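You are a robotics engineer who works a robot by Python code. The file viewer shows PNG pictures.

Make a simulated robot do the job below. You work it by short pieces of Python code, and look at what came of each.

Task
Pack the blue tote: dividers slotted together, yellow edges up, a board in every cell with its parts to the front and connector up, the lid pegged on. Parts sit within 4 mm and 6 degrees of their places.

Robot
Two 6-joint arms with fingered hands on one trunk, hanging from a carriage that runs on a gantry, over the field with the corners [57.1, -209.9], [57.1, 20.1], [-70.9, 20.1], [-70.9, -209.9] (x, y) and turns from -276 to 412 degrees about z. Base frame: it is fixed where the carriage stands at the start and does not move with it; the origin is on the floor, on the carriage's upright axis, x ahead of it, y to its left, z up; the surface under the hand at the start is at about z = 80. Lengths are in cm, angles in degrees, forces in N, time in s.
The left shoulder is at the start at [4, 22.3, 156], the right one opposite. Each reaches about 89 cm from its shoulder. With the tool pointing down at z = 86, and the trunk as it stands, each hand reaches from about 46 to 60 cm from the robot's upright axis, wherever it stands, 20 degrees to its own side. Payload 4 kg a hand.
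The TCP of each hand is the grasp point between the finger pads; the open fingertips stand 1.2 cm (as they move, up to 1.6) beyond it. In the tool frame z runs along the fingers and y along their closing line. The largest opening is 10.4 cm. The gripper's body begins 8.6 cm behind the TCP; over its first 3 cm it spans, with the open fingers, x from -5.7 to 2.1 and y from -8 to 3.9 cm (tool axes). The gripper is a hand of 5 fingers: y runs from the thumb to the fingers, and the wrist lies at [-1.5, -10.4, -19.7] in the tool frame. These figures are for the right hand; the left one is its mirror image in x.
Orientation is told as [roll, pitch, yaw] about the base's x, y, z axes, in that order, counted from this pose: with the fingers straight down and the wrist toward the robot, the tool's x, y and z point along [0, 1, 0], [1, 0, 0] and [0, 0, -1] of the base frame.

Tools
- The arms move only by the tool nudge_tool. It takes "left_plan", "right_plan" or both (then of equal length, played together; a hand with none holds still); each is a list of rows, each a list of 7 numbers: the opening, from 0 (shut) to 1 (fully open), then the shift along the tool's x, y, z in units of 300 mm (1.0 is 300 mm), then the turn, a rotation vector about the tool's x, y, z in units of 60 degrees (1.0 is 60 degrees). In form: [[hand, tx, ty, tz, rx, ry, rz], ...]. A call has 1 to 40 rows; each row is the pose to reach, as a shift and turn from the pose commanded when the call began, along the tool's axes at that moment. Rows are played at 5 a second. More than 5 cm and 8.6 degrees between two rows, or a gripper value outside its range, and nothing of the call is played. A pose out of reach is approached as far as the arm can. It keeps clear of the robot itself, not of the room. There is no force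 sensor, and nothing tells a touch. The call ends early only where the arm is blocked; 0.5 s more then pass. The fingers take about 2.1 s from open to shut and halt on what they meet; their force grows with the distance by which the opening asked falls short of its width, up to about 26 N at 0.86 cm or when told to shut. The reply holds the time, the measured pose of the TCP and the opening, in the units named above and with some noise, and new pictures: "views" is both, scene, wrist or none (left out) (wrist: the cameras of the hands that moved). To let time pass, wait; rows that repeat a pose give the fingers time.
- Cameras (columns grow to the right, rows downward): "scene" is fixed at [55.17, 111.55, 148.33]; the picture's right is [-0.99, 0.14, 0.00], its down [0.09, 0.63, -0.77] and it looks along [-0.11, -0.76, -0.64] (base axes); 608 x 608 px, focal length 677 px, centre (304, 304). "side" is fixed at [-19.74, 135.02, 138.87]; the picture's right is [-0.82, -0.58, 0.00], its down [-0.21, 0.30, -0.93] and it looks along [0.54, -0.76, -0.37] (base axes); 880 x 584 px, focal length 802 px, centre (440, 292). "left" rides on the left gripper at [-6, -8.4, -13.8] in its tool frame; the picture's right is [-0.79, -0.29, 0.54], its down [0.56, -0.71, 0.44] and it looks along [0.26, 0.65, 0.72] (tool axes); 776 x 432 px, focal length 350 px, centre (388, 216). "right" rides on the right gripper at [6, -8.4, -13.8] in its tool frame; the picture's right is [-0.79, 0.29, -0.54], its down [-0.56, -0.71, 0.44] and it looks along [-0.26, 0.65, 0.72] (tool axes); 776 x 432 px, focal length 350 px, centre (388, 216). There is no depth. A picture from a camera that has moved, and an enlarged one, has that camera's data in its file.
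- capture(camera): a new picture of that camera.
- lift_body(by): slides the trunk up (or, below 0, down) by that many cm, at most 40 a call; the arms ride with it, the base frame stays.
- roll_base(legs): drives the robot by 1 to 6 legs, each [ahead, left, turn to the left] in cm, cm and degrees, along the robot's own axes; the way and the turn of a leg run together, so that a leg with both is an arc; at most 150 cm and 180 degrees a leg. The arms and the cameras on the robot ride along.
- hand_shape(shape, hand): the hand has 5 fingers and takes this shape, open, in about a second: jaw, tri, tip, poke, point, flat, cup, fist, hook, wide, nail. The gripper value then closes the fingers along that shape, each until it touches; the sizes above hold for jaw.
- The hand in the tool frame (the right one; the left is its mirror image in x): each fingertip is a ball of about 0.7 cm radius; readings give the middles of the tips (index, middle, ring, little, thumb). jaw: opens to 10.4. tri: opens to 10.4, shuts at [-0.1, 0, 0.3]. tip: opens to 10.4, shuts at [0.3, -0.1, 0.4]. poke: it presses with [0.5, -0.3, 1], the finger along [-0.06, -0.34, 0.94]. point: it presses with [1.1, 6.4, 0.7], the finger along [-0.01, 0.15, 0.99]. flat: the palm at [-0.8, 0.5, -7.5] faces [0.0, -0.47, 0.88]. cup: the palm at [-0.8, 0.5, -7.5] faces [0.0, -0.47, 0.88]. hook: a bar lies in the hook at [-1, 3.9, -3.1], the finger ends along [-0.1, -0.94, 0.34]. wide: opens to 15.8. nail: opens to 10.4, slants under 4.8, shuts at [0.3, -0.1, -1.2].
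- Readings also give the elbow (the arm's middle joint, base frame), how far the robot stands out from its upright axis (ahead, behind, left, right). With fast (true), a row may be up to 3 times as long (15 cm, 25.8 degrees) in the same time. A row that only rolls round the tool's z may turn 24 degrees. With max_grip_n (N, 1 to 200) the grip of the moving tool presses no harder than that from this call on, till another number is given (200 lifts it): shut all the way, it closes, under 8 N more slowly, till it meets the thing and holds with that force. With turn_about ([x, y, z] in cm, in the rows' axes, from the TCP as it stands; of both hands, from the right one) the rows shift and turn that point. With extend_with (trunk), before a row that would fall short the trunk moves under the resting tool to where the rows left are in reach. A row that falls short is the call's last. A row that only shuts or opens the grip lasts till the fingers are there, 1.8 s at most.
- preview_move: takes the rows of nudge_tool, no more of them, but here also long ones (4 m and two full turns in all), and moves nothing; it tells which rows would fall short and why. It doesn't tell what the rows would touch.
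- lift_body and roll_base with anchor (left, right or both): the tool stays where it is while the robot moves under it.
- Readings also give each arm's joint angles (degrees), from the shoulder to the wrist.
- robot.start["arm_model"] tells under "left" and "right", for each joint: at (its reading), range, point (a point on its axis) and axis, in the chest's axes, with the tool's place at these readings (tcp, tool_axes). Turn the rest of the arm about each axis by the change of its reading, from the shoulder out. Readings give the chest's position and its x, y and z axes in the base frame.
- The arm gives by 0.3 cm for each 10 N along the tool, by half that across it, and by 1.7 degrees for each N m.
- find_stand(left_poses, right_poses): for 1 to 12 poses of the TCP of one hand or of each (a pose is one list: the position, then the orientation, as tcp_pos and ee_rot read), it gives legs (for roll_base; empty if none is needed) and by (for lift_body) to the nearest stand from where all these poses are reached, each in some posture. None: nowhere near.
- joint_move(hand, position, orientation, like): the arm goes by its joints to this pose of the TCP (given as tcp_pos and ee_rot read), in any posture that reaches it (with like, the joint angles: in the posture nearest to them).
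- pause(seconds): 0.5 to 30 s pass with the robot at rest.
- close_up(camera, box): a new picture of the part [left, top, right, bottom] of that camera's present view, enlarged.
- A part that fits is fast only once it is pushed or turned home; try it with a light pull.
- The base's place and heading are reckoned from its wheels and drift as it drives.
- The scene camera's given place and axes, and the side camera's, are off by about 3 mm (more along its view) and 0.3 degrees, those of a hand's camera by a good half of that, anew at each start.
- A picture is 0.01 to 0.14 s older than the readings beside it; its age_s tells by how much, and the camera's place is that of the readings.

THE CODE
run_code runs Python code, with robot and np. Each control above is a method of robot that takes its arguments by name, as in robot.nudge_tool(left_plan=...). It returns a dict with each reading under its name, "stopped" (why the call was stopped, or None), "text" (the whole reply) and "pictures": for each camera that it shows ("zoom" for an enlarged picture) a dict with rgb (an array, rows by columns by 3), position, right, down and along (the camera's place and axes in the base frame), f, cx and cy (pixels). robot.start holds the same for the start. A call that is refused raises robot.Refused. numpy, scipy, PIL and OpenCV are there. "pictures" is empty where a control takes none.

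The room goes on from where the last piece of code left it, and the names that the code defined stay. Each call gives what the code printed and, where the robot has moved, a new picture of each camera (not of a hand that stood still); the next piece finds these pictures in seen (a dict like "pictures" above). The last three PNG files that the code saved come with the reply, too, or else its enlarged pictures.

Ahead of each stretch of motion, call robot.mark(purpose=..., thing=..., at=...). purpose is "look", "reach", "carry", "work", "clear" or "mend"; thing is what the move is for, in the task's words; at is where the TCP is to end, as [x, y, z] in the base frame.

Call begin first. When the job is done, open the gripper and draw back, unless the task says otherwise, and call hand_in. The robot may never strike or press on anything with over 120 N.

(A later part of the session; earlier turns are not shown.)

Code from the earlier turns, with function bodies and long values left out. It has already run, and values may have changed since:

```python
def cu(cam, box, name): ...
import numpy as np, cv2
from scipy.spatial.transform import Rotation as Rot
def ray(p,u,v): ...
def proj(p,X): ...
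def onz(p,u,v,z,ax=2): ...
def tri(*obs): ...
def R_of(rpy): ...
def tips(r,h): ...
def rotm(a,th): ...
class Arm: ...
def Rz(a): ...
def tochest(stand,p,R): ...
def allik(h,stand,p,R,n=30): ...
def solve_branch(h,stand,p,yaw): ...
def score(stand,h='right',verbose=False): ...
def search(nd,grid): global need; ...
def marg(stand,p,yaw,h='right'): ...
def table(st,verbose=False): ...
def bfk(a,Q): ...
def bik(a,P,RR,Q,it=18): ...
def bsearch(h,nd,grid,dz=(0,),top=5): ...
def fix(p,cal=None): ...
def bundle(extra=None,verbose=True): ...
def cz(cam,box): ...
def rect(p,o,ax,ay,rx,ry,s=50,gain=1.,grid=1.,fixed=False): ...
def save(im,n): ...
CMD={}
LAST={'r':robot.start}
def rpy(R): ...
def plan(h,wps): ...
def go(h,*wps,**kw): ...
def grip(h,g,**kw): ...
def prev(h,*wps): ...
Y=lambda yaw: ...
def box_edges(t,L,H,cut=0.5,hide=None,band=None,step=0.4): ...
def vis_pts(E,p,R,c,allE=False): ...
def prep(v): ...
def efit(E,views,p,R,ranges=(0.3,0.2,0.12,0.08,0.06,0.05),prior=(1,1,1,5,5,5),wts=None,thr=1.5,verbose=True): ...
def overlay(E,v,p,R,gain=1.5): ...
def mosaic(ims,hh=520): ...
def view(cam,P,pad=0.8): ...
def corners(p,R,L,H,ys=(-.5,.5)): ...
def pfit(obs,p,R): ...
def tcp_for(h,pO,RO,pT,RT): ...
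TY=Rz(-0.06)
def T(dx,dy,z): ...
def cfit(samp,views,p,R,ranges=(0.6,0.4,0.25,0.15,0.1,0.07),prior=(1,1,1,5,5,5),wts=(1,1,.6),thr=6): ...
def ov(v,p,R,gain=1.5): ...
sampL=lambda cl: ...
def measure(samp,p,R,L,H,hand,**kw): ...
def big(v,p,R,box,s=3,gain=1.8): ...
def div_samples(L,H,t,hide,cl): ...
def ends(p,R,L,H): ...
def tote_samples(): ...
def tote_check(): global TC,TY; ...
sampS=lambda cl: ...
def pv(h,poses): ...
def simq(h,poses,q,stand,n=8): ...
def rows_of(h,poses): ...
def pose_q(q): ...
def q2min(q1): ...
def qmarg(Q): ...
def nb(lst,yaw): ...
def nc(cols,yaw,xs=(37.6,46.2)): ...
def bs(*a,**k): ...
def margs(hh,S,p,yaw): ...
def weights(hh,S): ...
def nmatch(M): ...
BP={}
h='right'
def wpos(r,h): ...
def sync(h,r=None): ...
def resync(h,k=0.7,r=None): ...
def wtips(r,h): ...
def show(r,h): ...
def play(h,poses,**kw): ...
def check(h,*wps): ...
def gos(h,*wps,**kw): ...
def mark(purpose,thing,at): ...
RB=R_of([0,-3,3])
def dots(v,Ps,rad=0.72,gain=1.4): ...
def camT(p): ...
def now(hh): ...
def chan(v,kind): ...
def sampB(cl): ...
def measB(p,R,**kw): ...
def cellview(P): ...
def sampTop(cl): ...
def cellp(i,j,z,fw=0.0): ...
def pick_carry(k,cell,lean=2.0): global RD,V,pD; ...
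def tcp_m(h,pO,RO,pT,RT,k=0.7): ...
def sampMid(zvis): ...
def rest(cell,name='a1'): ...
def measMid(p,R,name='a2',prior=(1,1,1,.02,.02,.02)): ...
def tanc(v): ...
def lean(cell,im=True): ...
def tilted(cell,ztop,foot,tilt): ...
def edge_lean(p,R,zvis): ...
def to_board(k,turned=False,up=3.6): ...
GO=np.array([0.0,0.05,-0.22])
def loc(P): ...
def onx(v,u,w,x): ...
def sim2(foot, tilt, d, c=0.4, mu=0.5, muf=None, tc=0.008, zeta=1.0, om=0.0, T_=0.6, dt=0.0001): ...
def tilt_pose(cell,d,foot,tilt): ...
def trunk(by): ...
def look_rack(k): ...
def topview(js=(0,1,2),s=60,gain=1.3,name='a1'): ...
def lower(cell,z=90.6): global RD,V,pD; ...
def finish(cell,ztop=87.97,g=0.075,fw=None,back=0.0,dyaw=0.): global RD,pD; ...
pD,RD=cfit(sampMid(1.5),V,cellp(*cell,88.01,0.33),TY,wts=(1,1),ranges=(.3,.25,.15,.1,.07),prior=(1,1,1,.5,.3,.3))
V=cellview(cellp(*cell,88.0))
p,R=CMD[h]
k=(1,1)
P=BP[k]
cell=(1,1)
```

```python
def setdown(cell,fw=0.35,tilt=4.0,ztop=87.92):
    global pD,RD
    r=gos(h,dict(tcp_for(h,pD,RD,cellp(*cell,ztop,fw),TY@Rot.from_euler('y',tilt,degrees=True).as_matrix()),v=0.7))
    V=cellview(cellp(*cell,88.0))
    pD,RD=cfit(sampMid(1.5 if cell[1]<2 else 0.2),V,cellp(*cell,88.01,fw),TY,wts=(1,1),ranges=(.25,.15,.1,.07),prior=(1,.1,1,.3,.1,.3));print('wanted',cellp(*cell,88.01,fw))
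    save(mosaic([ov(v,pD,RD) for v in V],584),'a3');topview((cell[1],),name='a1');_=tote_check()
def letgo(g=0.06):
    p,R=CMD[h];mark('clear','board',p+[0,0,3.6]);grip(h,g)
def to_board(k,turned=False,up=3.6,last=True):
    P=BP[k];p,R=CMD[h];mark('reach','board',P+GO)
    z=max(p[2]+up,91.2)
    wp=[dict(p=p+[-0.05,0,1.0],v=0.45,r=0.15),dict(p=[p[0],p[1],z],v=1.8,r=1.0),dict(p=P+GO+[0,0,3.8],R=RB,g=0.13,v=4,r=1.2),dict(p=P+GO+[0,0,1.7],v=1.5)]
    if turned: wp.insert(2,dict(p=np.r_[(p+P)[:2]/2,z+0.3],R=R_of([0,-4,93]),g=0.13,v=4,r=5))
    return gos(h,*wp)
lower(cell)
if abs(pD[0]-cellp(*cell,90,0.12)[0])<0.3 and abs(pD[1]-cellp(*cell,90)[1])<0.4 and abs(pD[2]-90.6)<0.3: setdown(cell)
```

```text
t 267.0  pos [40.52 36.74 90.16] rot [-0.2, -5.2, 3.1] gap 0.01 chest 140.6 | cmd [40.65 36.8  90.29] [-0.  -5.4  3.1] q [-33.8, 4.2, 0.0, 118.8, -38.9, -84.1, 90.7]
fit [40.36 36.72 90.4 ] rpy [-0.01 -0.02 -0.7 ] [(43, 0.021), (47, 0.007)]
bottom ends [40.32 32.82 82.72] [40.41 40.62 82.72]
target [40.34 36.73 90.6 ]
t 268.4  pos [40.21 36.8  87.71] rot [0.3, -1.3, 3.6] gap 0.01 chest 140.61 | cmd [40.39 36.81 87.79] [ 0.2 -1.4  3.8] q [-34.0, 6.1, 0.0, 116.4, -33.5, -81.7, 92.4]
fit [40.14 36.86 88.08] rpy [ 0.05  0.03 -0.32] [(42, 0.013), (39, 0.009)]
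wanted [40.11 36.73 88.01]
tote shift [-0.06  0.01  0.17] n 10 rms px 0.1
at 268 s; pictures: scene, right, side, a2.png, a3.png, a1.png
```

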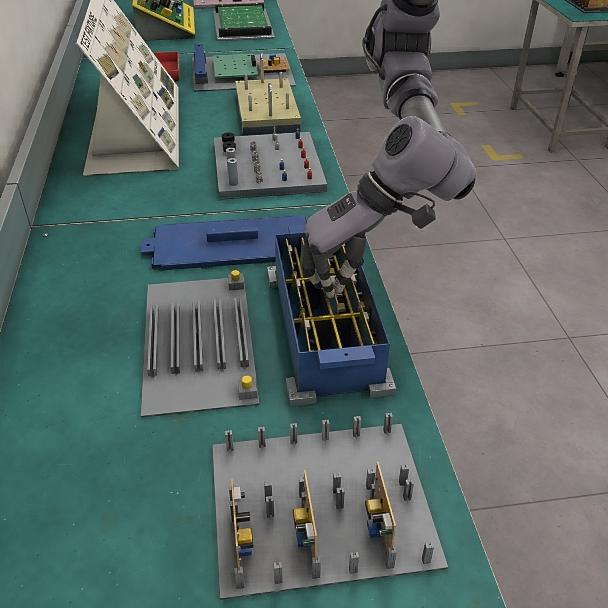

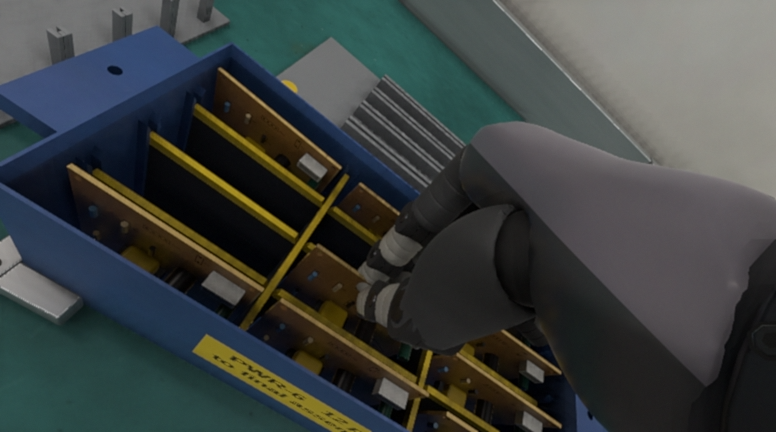

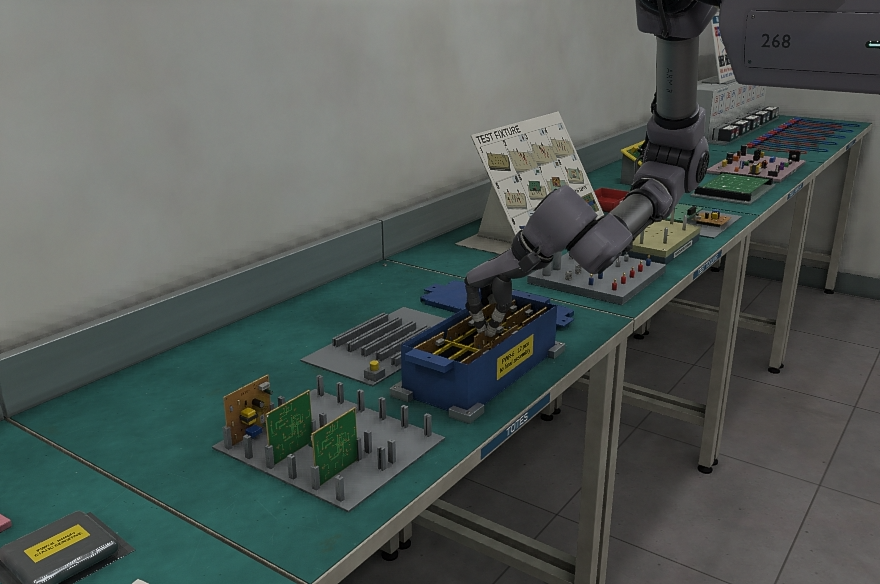

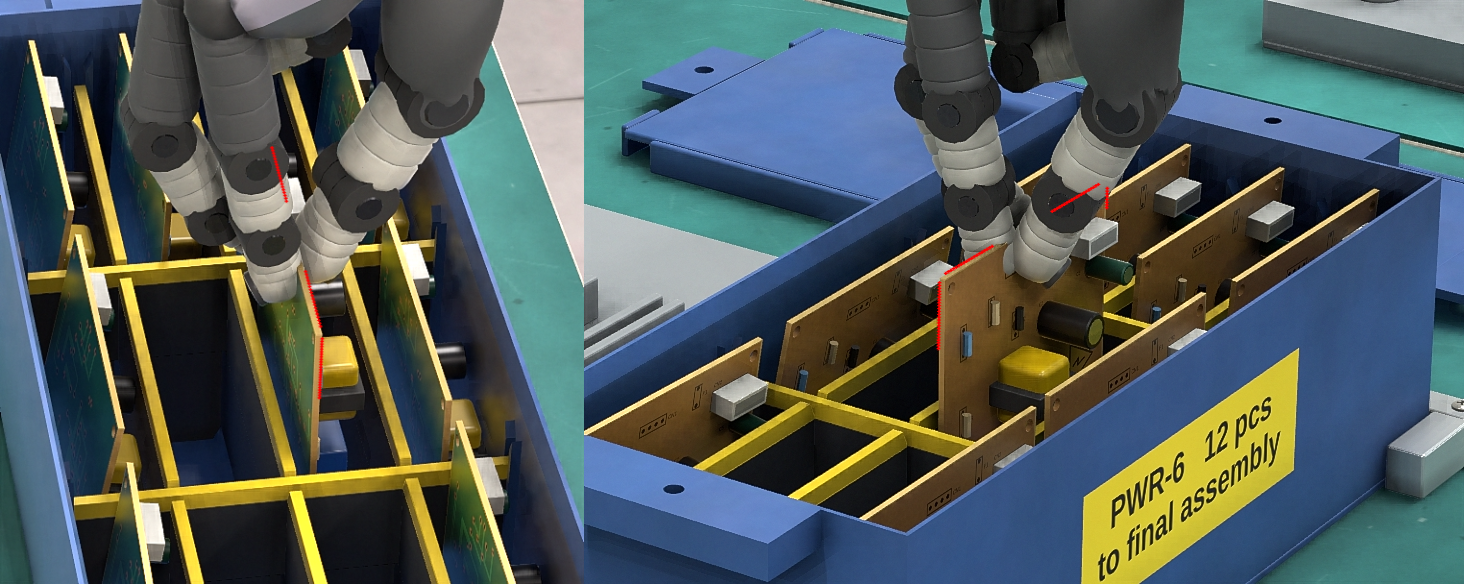

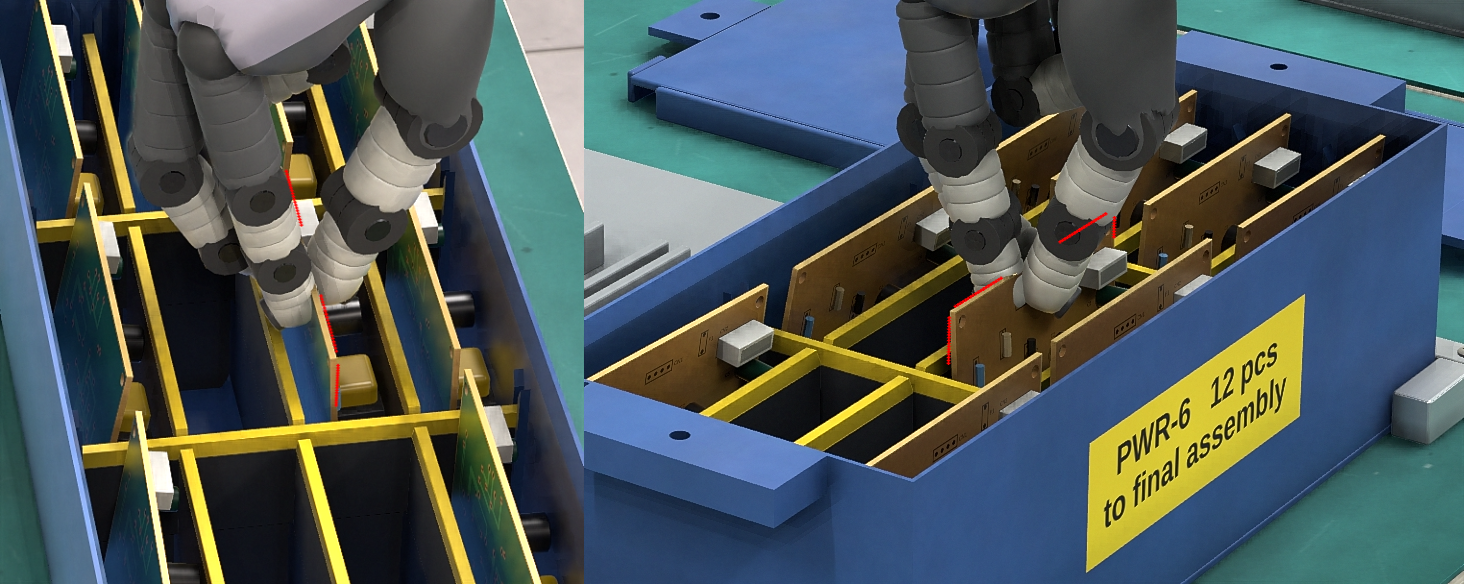

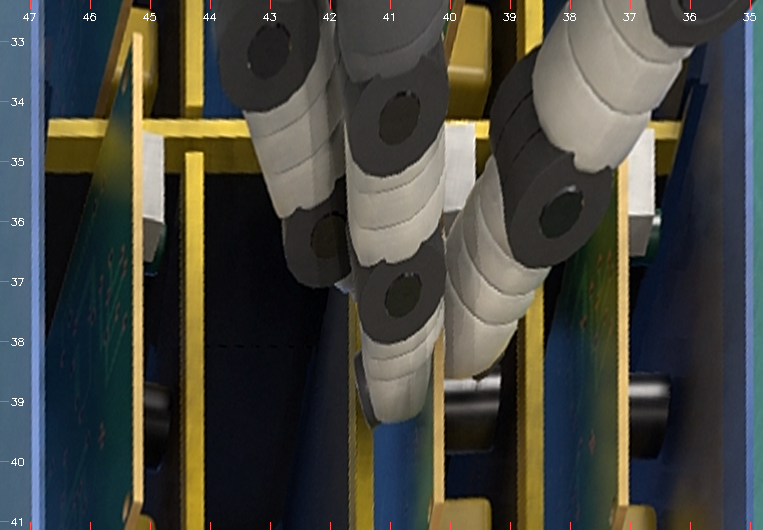

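```python
letgo();k=(1,0);r=to_board(k)
look_rack(k);lean((1,1));_=topview((1,),name='a2')
```

```text
t 269.9  pos [40.18 36.8  87.67] rot [0.4, -1.2, 3.7] gap 0.68 chest 140.6 | cmd [40.39 36.81 87.79] [ 0.2 -1.4  3.8] q [-34.0, 6.1, 0.0, 116.4, -33.5, -81.7, 92.4]
t 273.5  pos [56.53 71.69 89.55] rot [0.0, -2.7, 3.0] gap 1.28 chest 140.6 | cmd [56.65 71.79 89.64] [ 0. -3.  3.] q [36.3, 16.0, 0.0, 37.2, -28.0, -66.8, 85.6]
[[57.92 72.52 89.24]
 [58.05 70.71 89.2 ]
 [55.18 71.64 89.22]] [56.65 71.74 88.16]
(1, 1) {'top': -0.55, 'y': -0.9, 'yaw': 5.06, 'lean_edge': -13.01, 'lean_corner': 2.35, 'lean_from_top': 2.45}
at 274 s; pictures: scene, right, side, a1.png, a2.png
```

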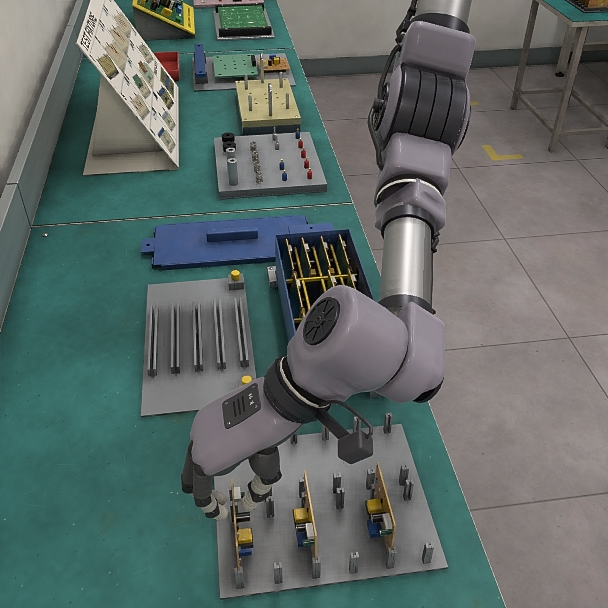

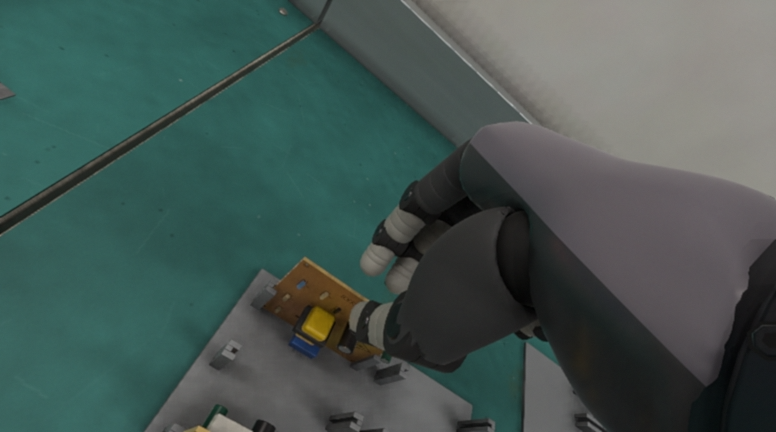

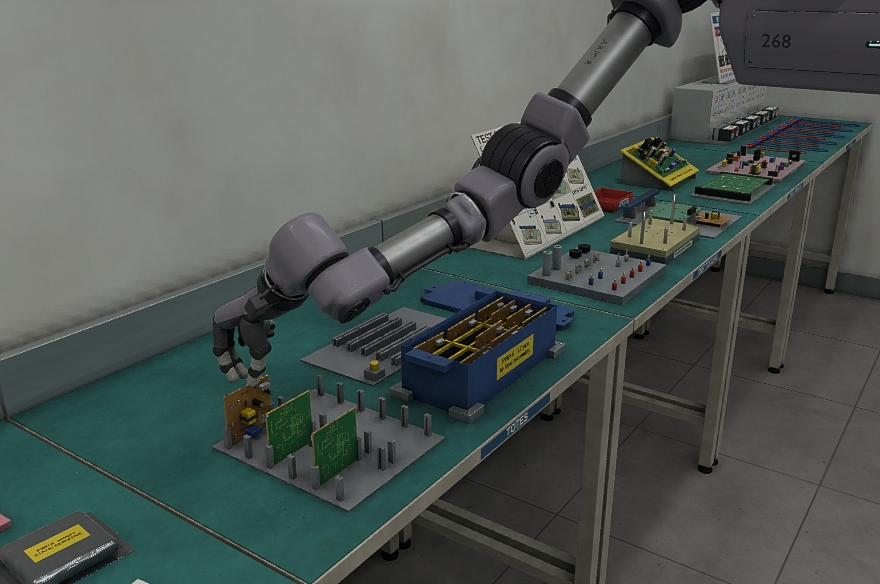

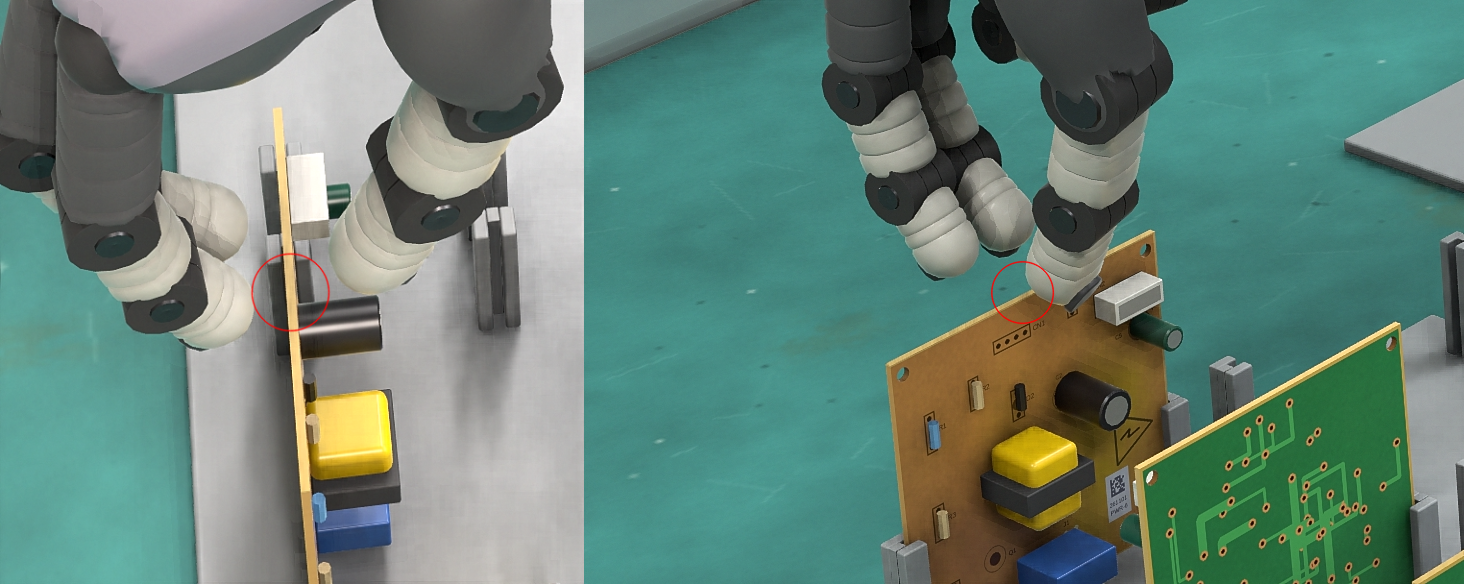

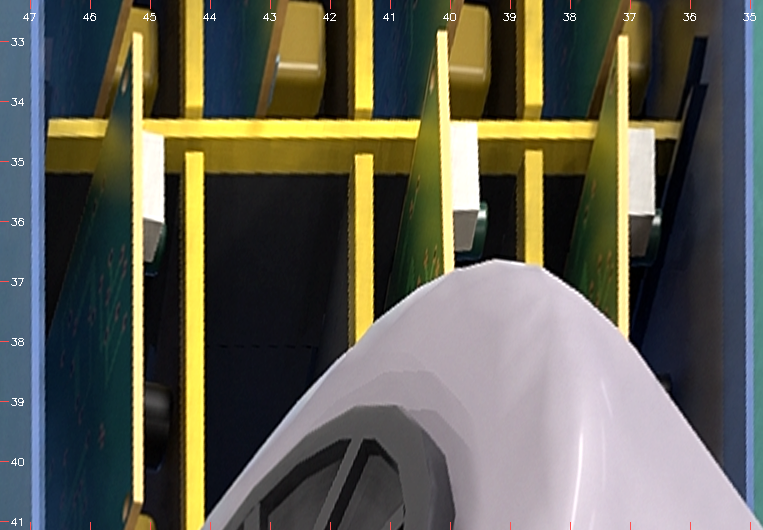

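```python
cell=(1,2)
pick_carry(k,cell,lean=2.0)
print(wtips(LAST['r'],h)[[0,1,4]])
```

```text
t 274.7  pos [56.6  71.74 87.68] rot [0.0, -2.8, 3.0] gap 1.28 chest 140.6 | cmd [56.65 71.79 87.94] [ 0. -3.  3.] q [38.3, 15.6, 0.0, 30.1, -29.9, -62.3, 88.5]
t 275.8  pos [56.64 71.72 87.69] rot [0.0, -2.8, 3.0] gap 0.0 chest 140.6 | cmd [56.65 71.79 87.94] [ 0. -3.  3.] q [38.3, 15.6, 0.0, 30.1, -30.0, -62.3, 88.5]
t 279.2  pos [40.47 45.55 96.4 ] rot [-0.2, -5.1, 3.1] gap 0.0 chest 140.6 | cmd [40.41 45.56 96.36] [-0.1 -4.9  3.1] q [-16.0, 3.1, 0.0, 120.0, -39.3, -97.9, 77.6]
fit [40.4  45.53 96.84] rpy [ 0.65  0.6  -4.79] [(139, 0.027), (114, 0.014)]
bottom ends [40.01 41.74 89.12] [40.66 49.51 89.21]
target [40.4  45.55 96.7 ]
[[41.01 46.14 96.13]
 [40.92 44.58 96.17]
 [39.89 45.67 96.17]]
at 279 s; pictures: scene, right, side, a1.png
```

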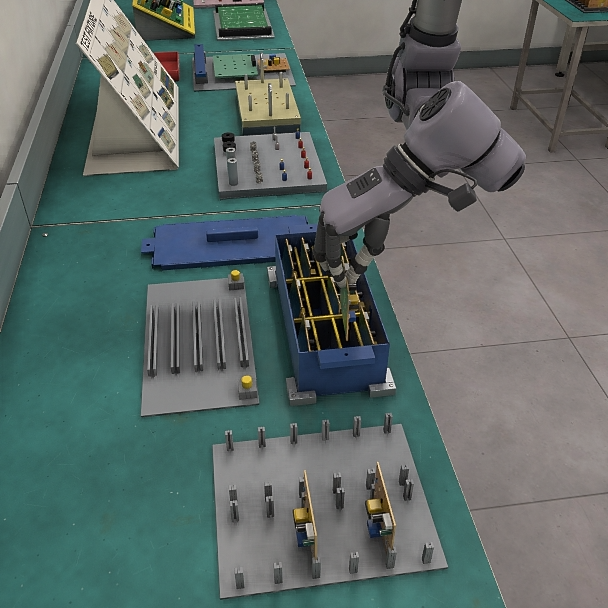

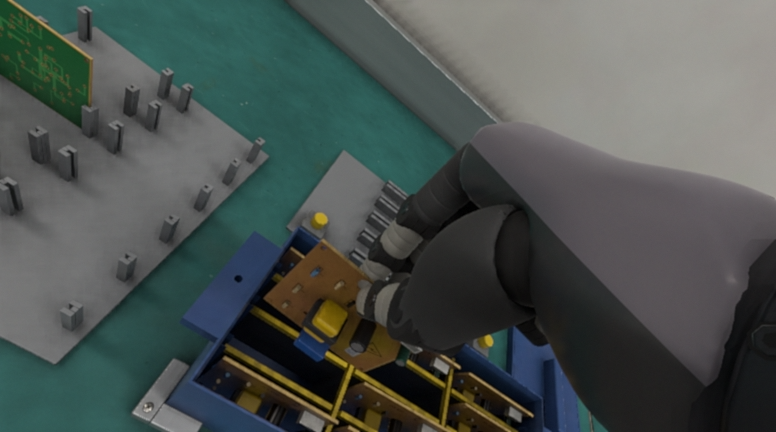

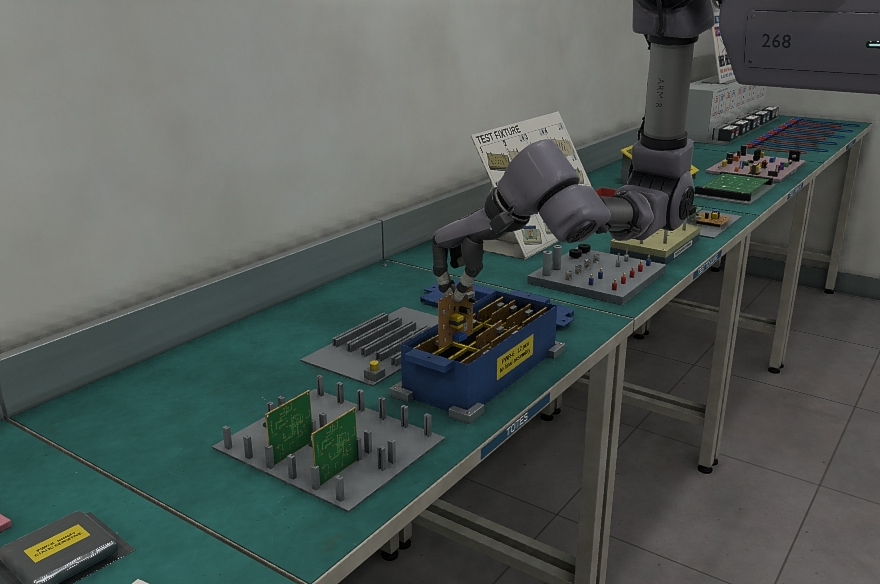

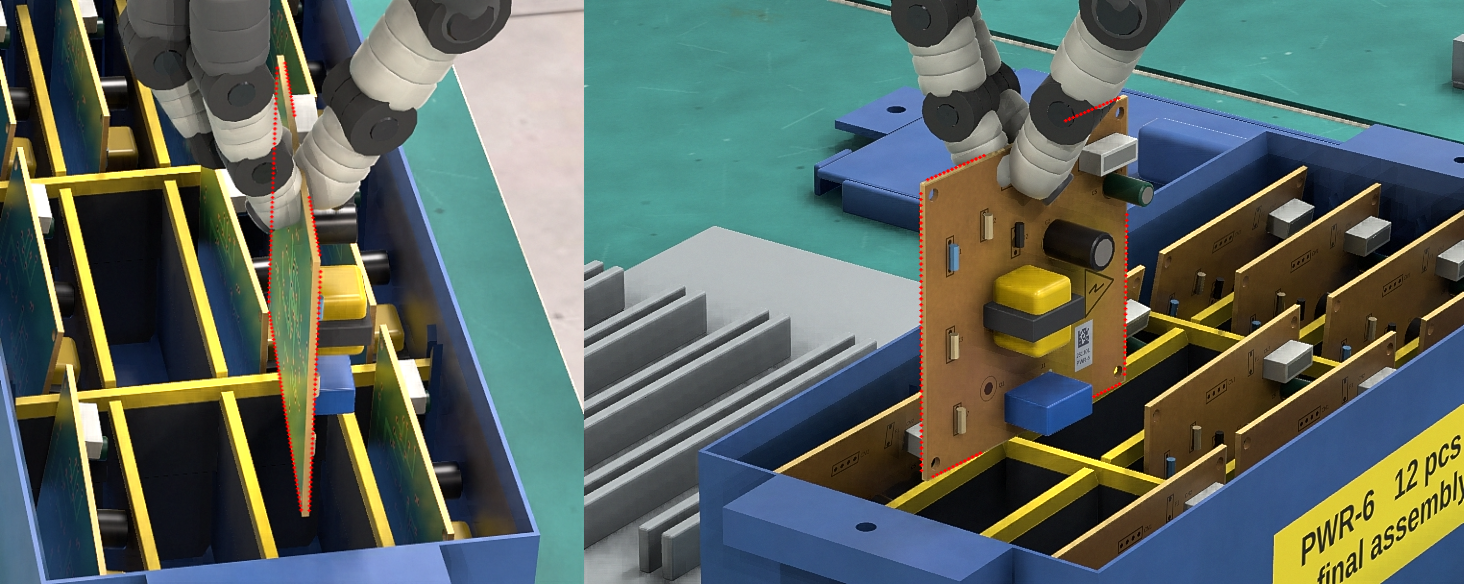

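```python
lower(cell)
if abs(pD[0]-cellp(*cell,90,0.12)[0])<0.3 and abs(pD[1]-cellp(*cell,90)[1])<0.4 and abs(pD[2]-90.6)<0.3: setdown(cell)
```

```text
t 280.9  pos [40.42 45.4  90.1 ] rot [-0.9, -5.5, 8.0] gap 0.0 chest 140.6 | cmd [40.38 45.51 90.14] [-0.8 -5.4  8.1] q [-19.2, 2.6, 0.0, 110.3, -39.5, -85.3, 81.6]
fit [40.28 45.52 90.54] rpy [-0.01  0.05  0.22] [(49, 0.014), (46, 0.007)]
bottom ends [40.29 41.62 82.86] [40.26 49.42 82.86]
target [40.33 45.49 90.6 ]
t 282.5  pos [40.28 45.61 87.67] rot [-0.1, -1.5, 7.9] gap 0.0 chest 140.6 | cmd [40.17 45.54 87.52] [-0.3 -1.5  7.9] q [-19.4, 4.2, 0.0, 107.8, -34.4, -83.2, 83.8]
fit [40.08 45.52 88.02] rpy [ 1.07 -0.    0.05] [(39, 0.014), (26, 0.006)]
wanted [40.1  45.55 88.01]
tote shift [-0.06  0.01  0.16] n 13 rms px 0.13
at 283 s; pictures: scene, right, side, a2.png, a3.png, a1.png
```

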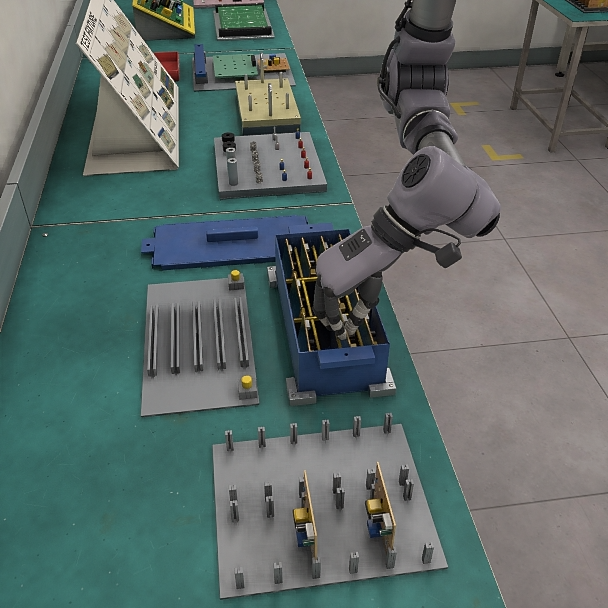

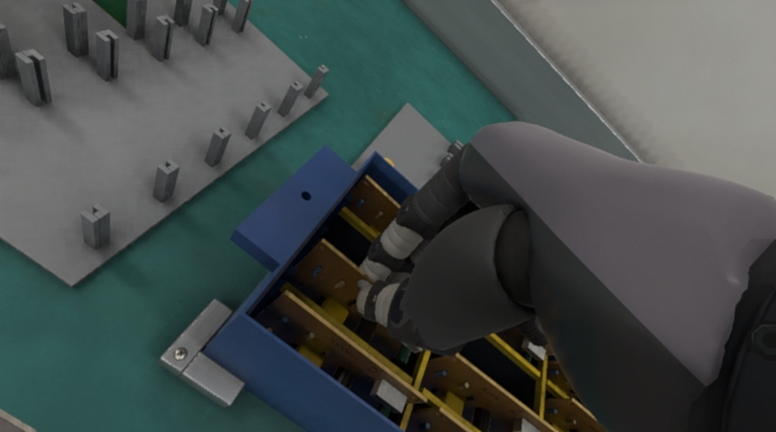

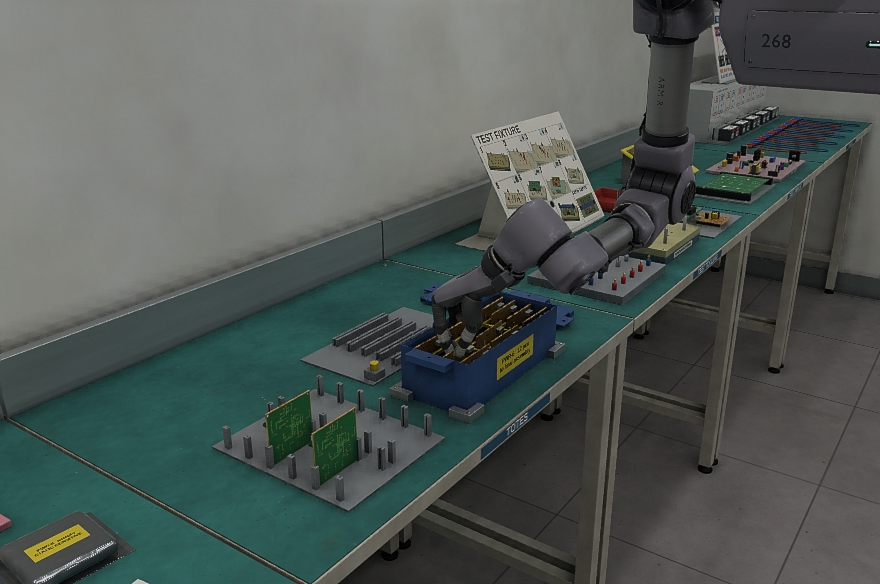

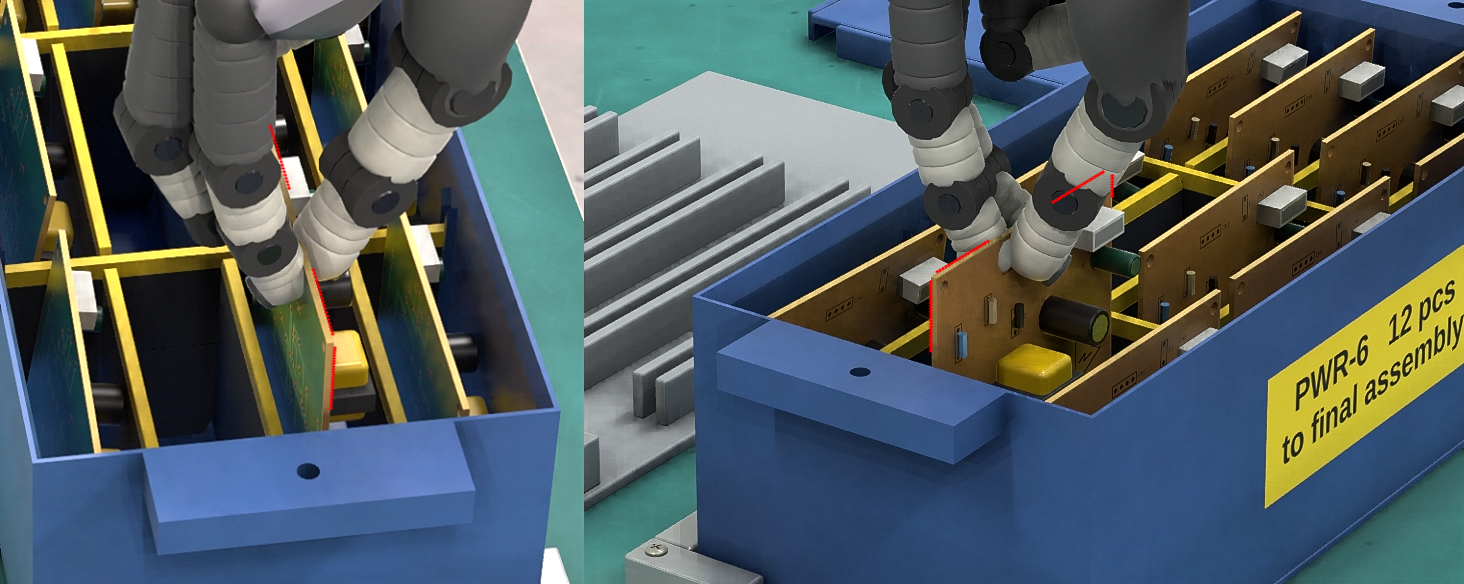

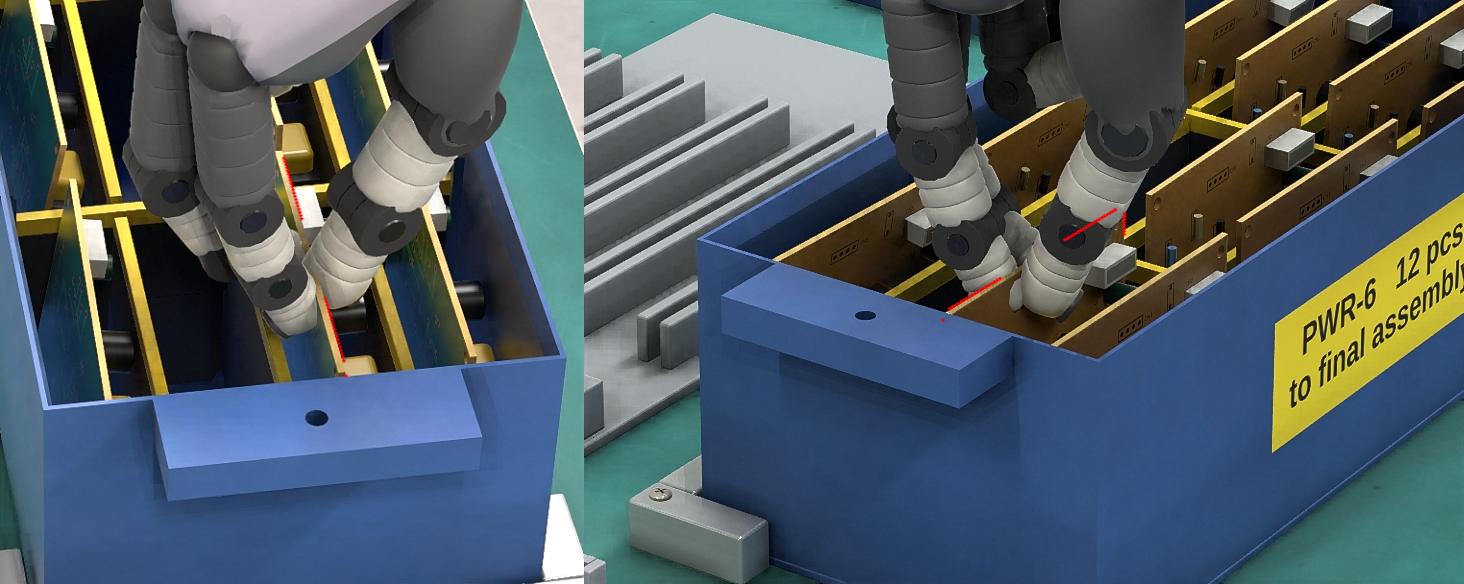

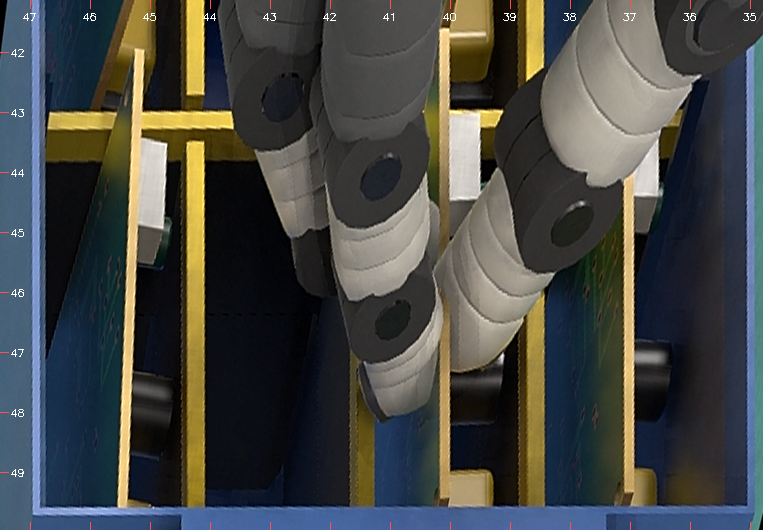

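```python
letgo();k=(1,2);r=to_board(k)
look_rack(k)
```

```text
t 284.0  pos [40.12 45.62 87.49] rot [-0.2, -1.5, 7.9] gap 0.65 chest 140.6 | cmd [40.17 45.54 87.52] [-0.3 -1.5  7.9] q [-19.3, 4.0, 0.0, 107.6, -34.5, -83.1, 83.8]
t 287.3  pos [48.87 71.78 89.57] rot [0.0, -2.8, 3.1] gap 1.31 chest 140.6 | cmd [48.81 71.76 89.64] [ 0. -3.  3.] q [30.4, 9.2, 0.0, 50.2, -32.3, -75.7, 87.2]
[[50.25 72.64 89.2 ]
 [50.29 70.92 89.26]
 [47.39 71.64 89.25]] [48.81 71.71 88.16]
at 287 s; pictures: scene, right, side, a1.png
```

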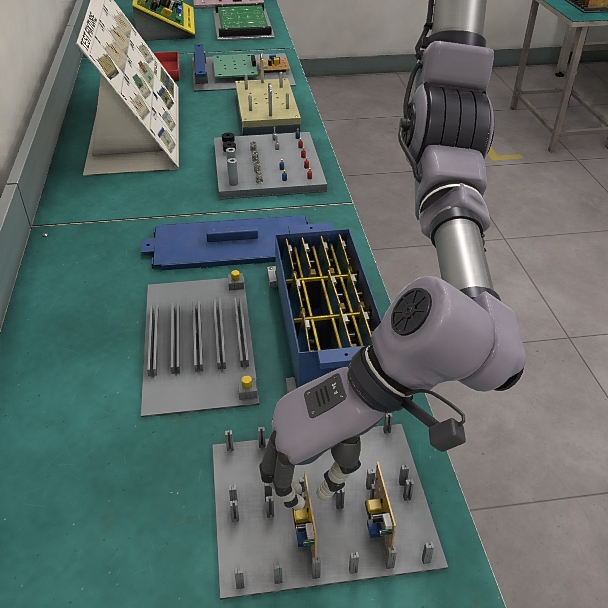

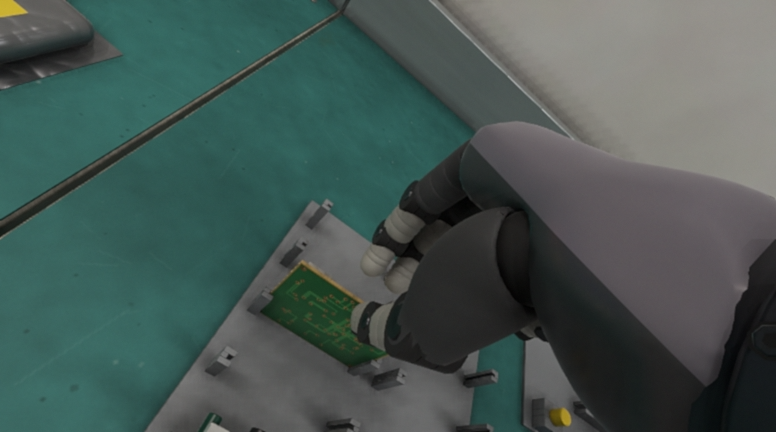

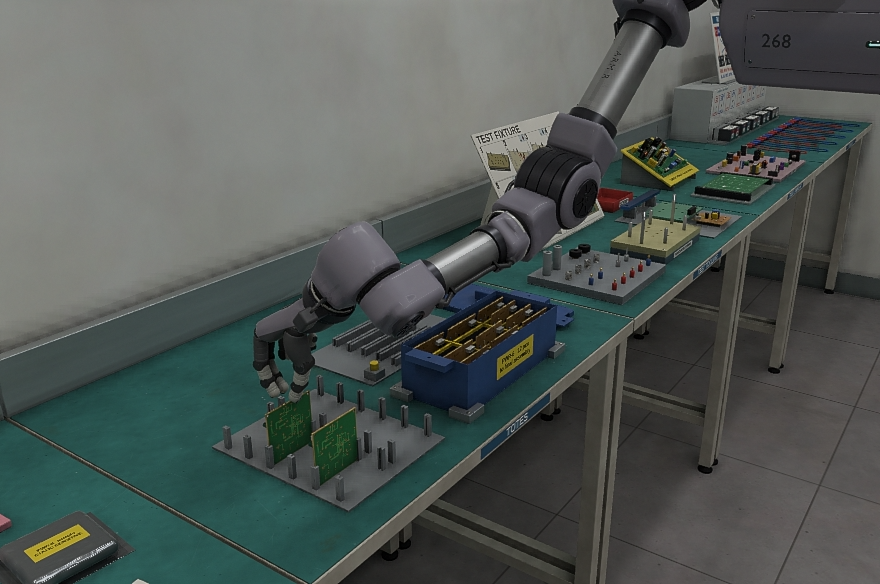

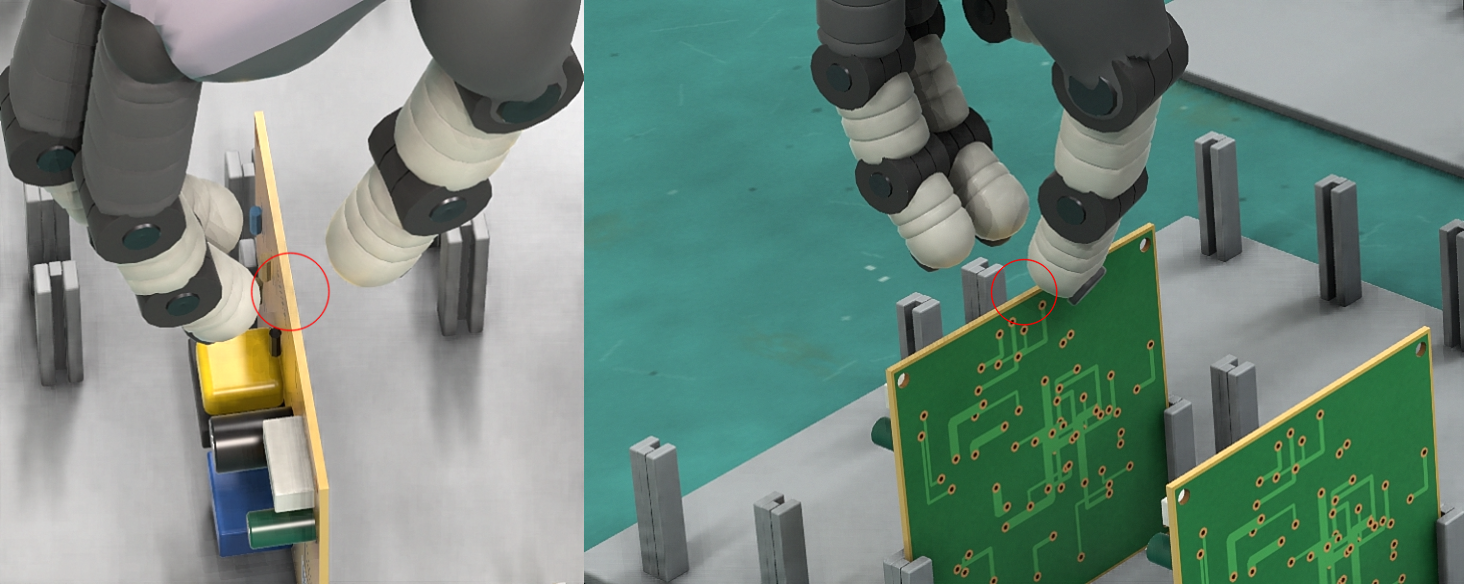

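```python
lean((1,1));lean((1,2))
cell=(2,2)
pick_carry(k,cell,lean=4.0)
print(wtips(LAST['r'],h)[[0,1,4]])
```

```text
(1, 1) {'top': -0.44, 'y': 0.02, 'yaw': 1.68, 'lean_edge': 0.15, 'lean_corner': 1.25, 'lean_from_top': 0.81}
(1, 2) {'top': -0.46, 'y': -0.02, 'yaw': 0.05, 'lean_edge': 21.84, 'lean_corner': 11.9, 'lean_from_top': 1.04}
t 288.4  pos [48.92 71.78 88.11] rot [0.0, -3.1, 3.0] gap 1.31 chest 140.6 | cmd [48.81 71.76 87.94] [ 0. -3.  3.] q [31.1, 8.9, 0.0, 45.7, -33.6, -72.7, 89.4]
t 289.5  pos [48.91 71.78 88.11] rot [0.0, -3.1, 3.0] gap 0.0 chest 140.6 | cmd [48.81 71.76 87.94] [ 0. -3.  3.] q [31.0, 8.9, 0.0, 45.8, -33.6, -72.7, 89.4]
t 296.2  pos [43.02 45.63 96.64] rot [-0.1, -7.2, -176.8] gap 0.0 chest 140.57 | cmd [43.22 45.5  96.57] [  -0.2   -7.  -176.9] q [-17.9, 68.1, 0.0, 102.4, 110.5, -76.4, -94.8]
fit [42.97 45.82 96.61] rpy [-0.19  0.52 -3.84] [(131, 0.032), (112, 0.009)]
bottom ends [42.64 41.9  88.95] [43.16 49.69 88.92]
target [43.28 45.55 96.7 ]
[[42.41 45.   96.36]
 [42.55 46.64 96.24]
 [43.49 45.67 96.36]]
at 296 s; pictures: scene, right, side, a1.png
```

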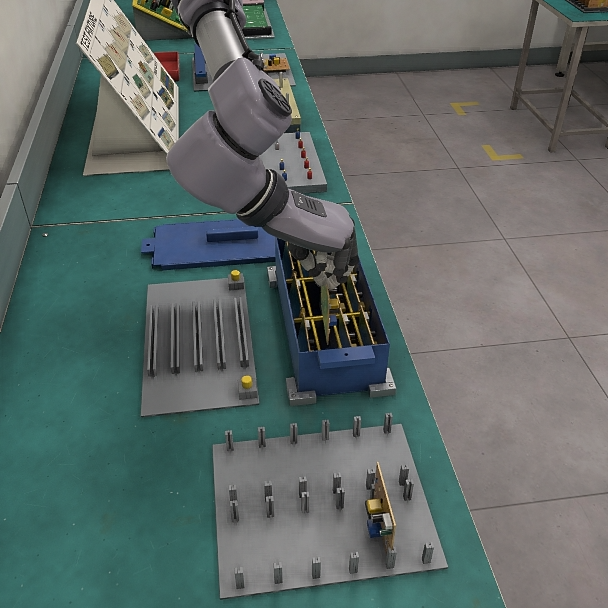

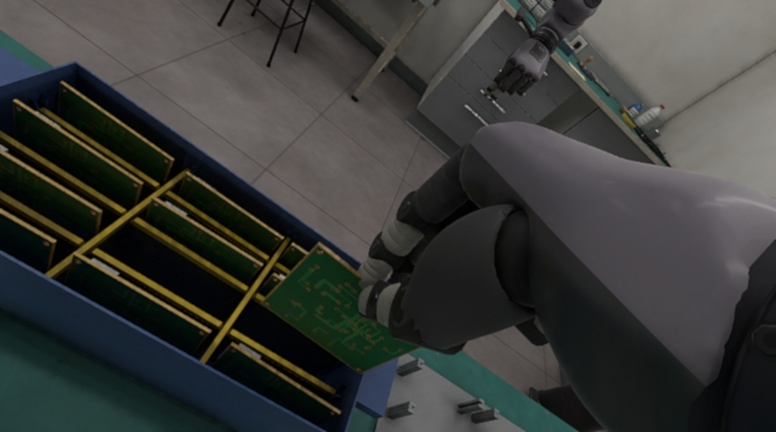

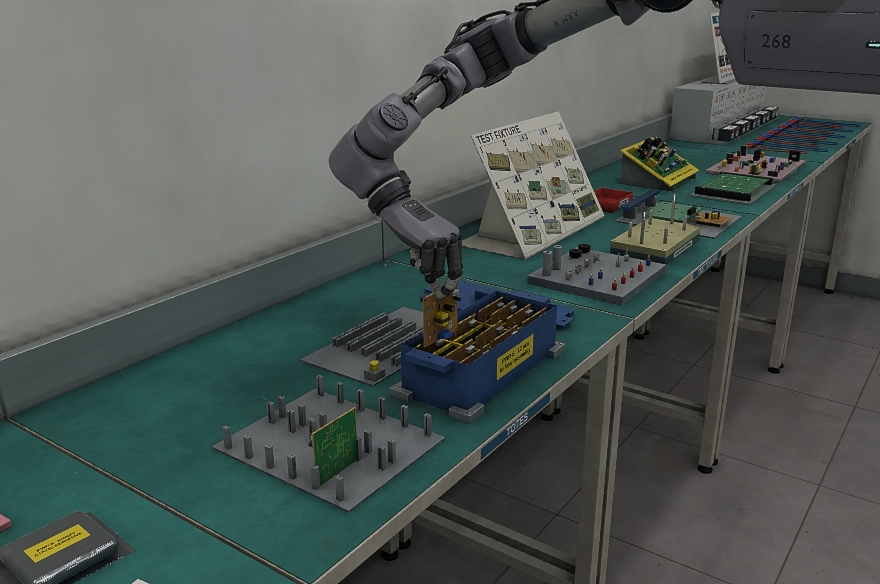

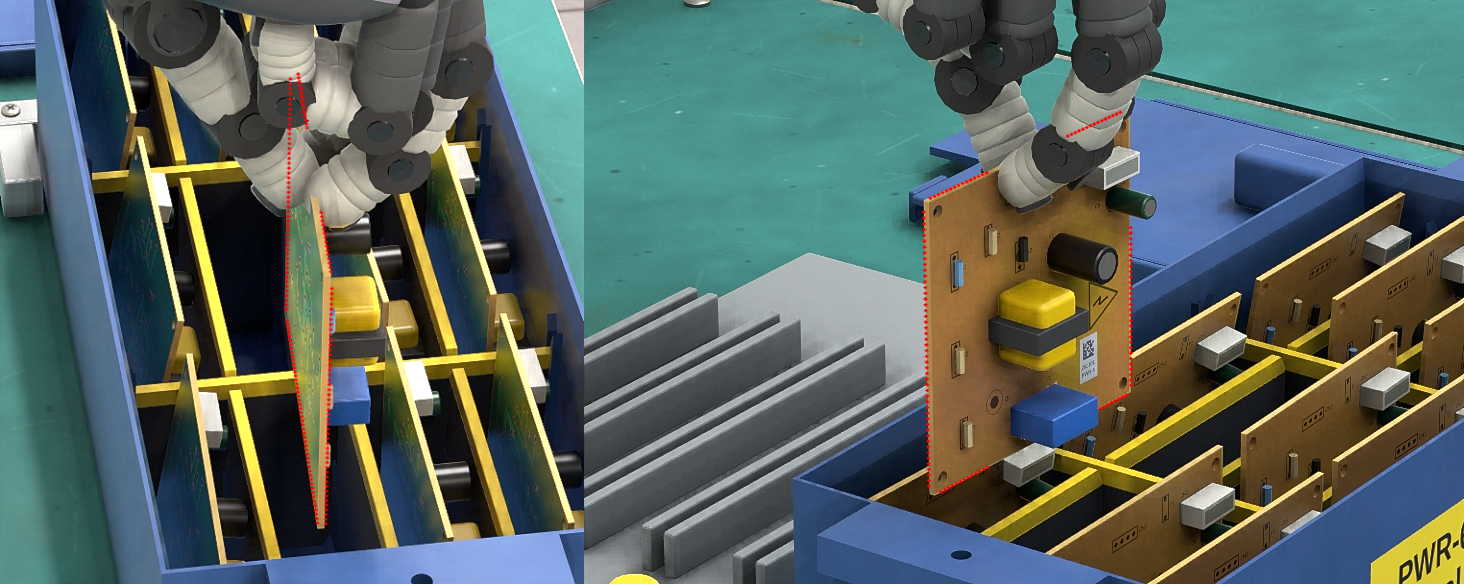

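```python
lower(cell)
if abs(pD[0]-cellp(*cell,90,0.12)[0])<0.3 and abs(pD[1]-cellp(*cell,90)[1])<0.4 and abs(pD[2]-90.6)<0.3: setdown(cell,tilt=2.5)
```

```text
t 297.9  pos [43.27 45.33 90.55] rot [-0.1, -6.4, -173.0] gap 0.0 chest 140.58 | cmd [43.33 45.27 90.61] [  -0.3   -6.5 -172.9] q [-10.9, 53.0, 0.0, 94.2, 95.4, -87.9, -100.1]
fit [43.04 45.59 90.67] rpy [ 0.01 -2.13  0.06] [(43, 0.014), (42, 0.007)]
bottom ends [43.33 41.69 82.99] [43.32 49.49 83.  ]
target [43.21 45.49 90.6 ]
t 299.4  pos [43.31 45.26 87.85] rot [-1.0, -10.9, -172.9] gap 0.0 chest 140.58 | cmd [43.27 45.24 87.83] [  -0.9  -11.1 -172.8] q [-6.3, 47.8, 0.0, 84.5, 94.8, -92.5, -107.1]
fit [43.05 45.62 88.08] rpy [-0.08 -0.    0.21] [(19, 0.007), (22, 0.007)]
wanted [42.98 45.55 88.01]
tote shift [-0.06  0.01  0.16] n 13 rms px 0.15
at 299 s; pictures: scene, right, side, a2.png, a3.png, a1.png
```

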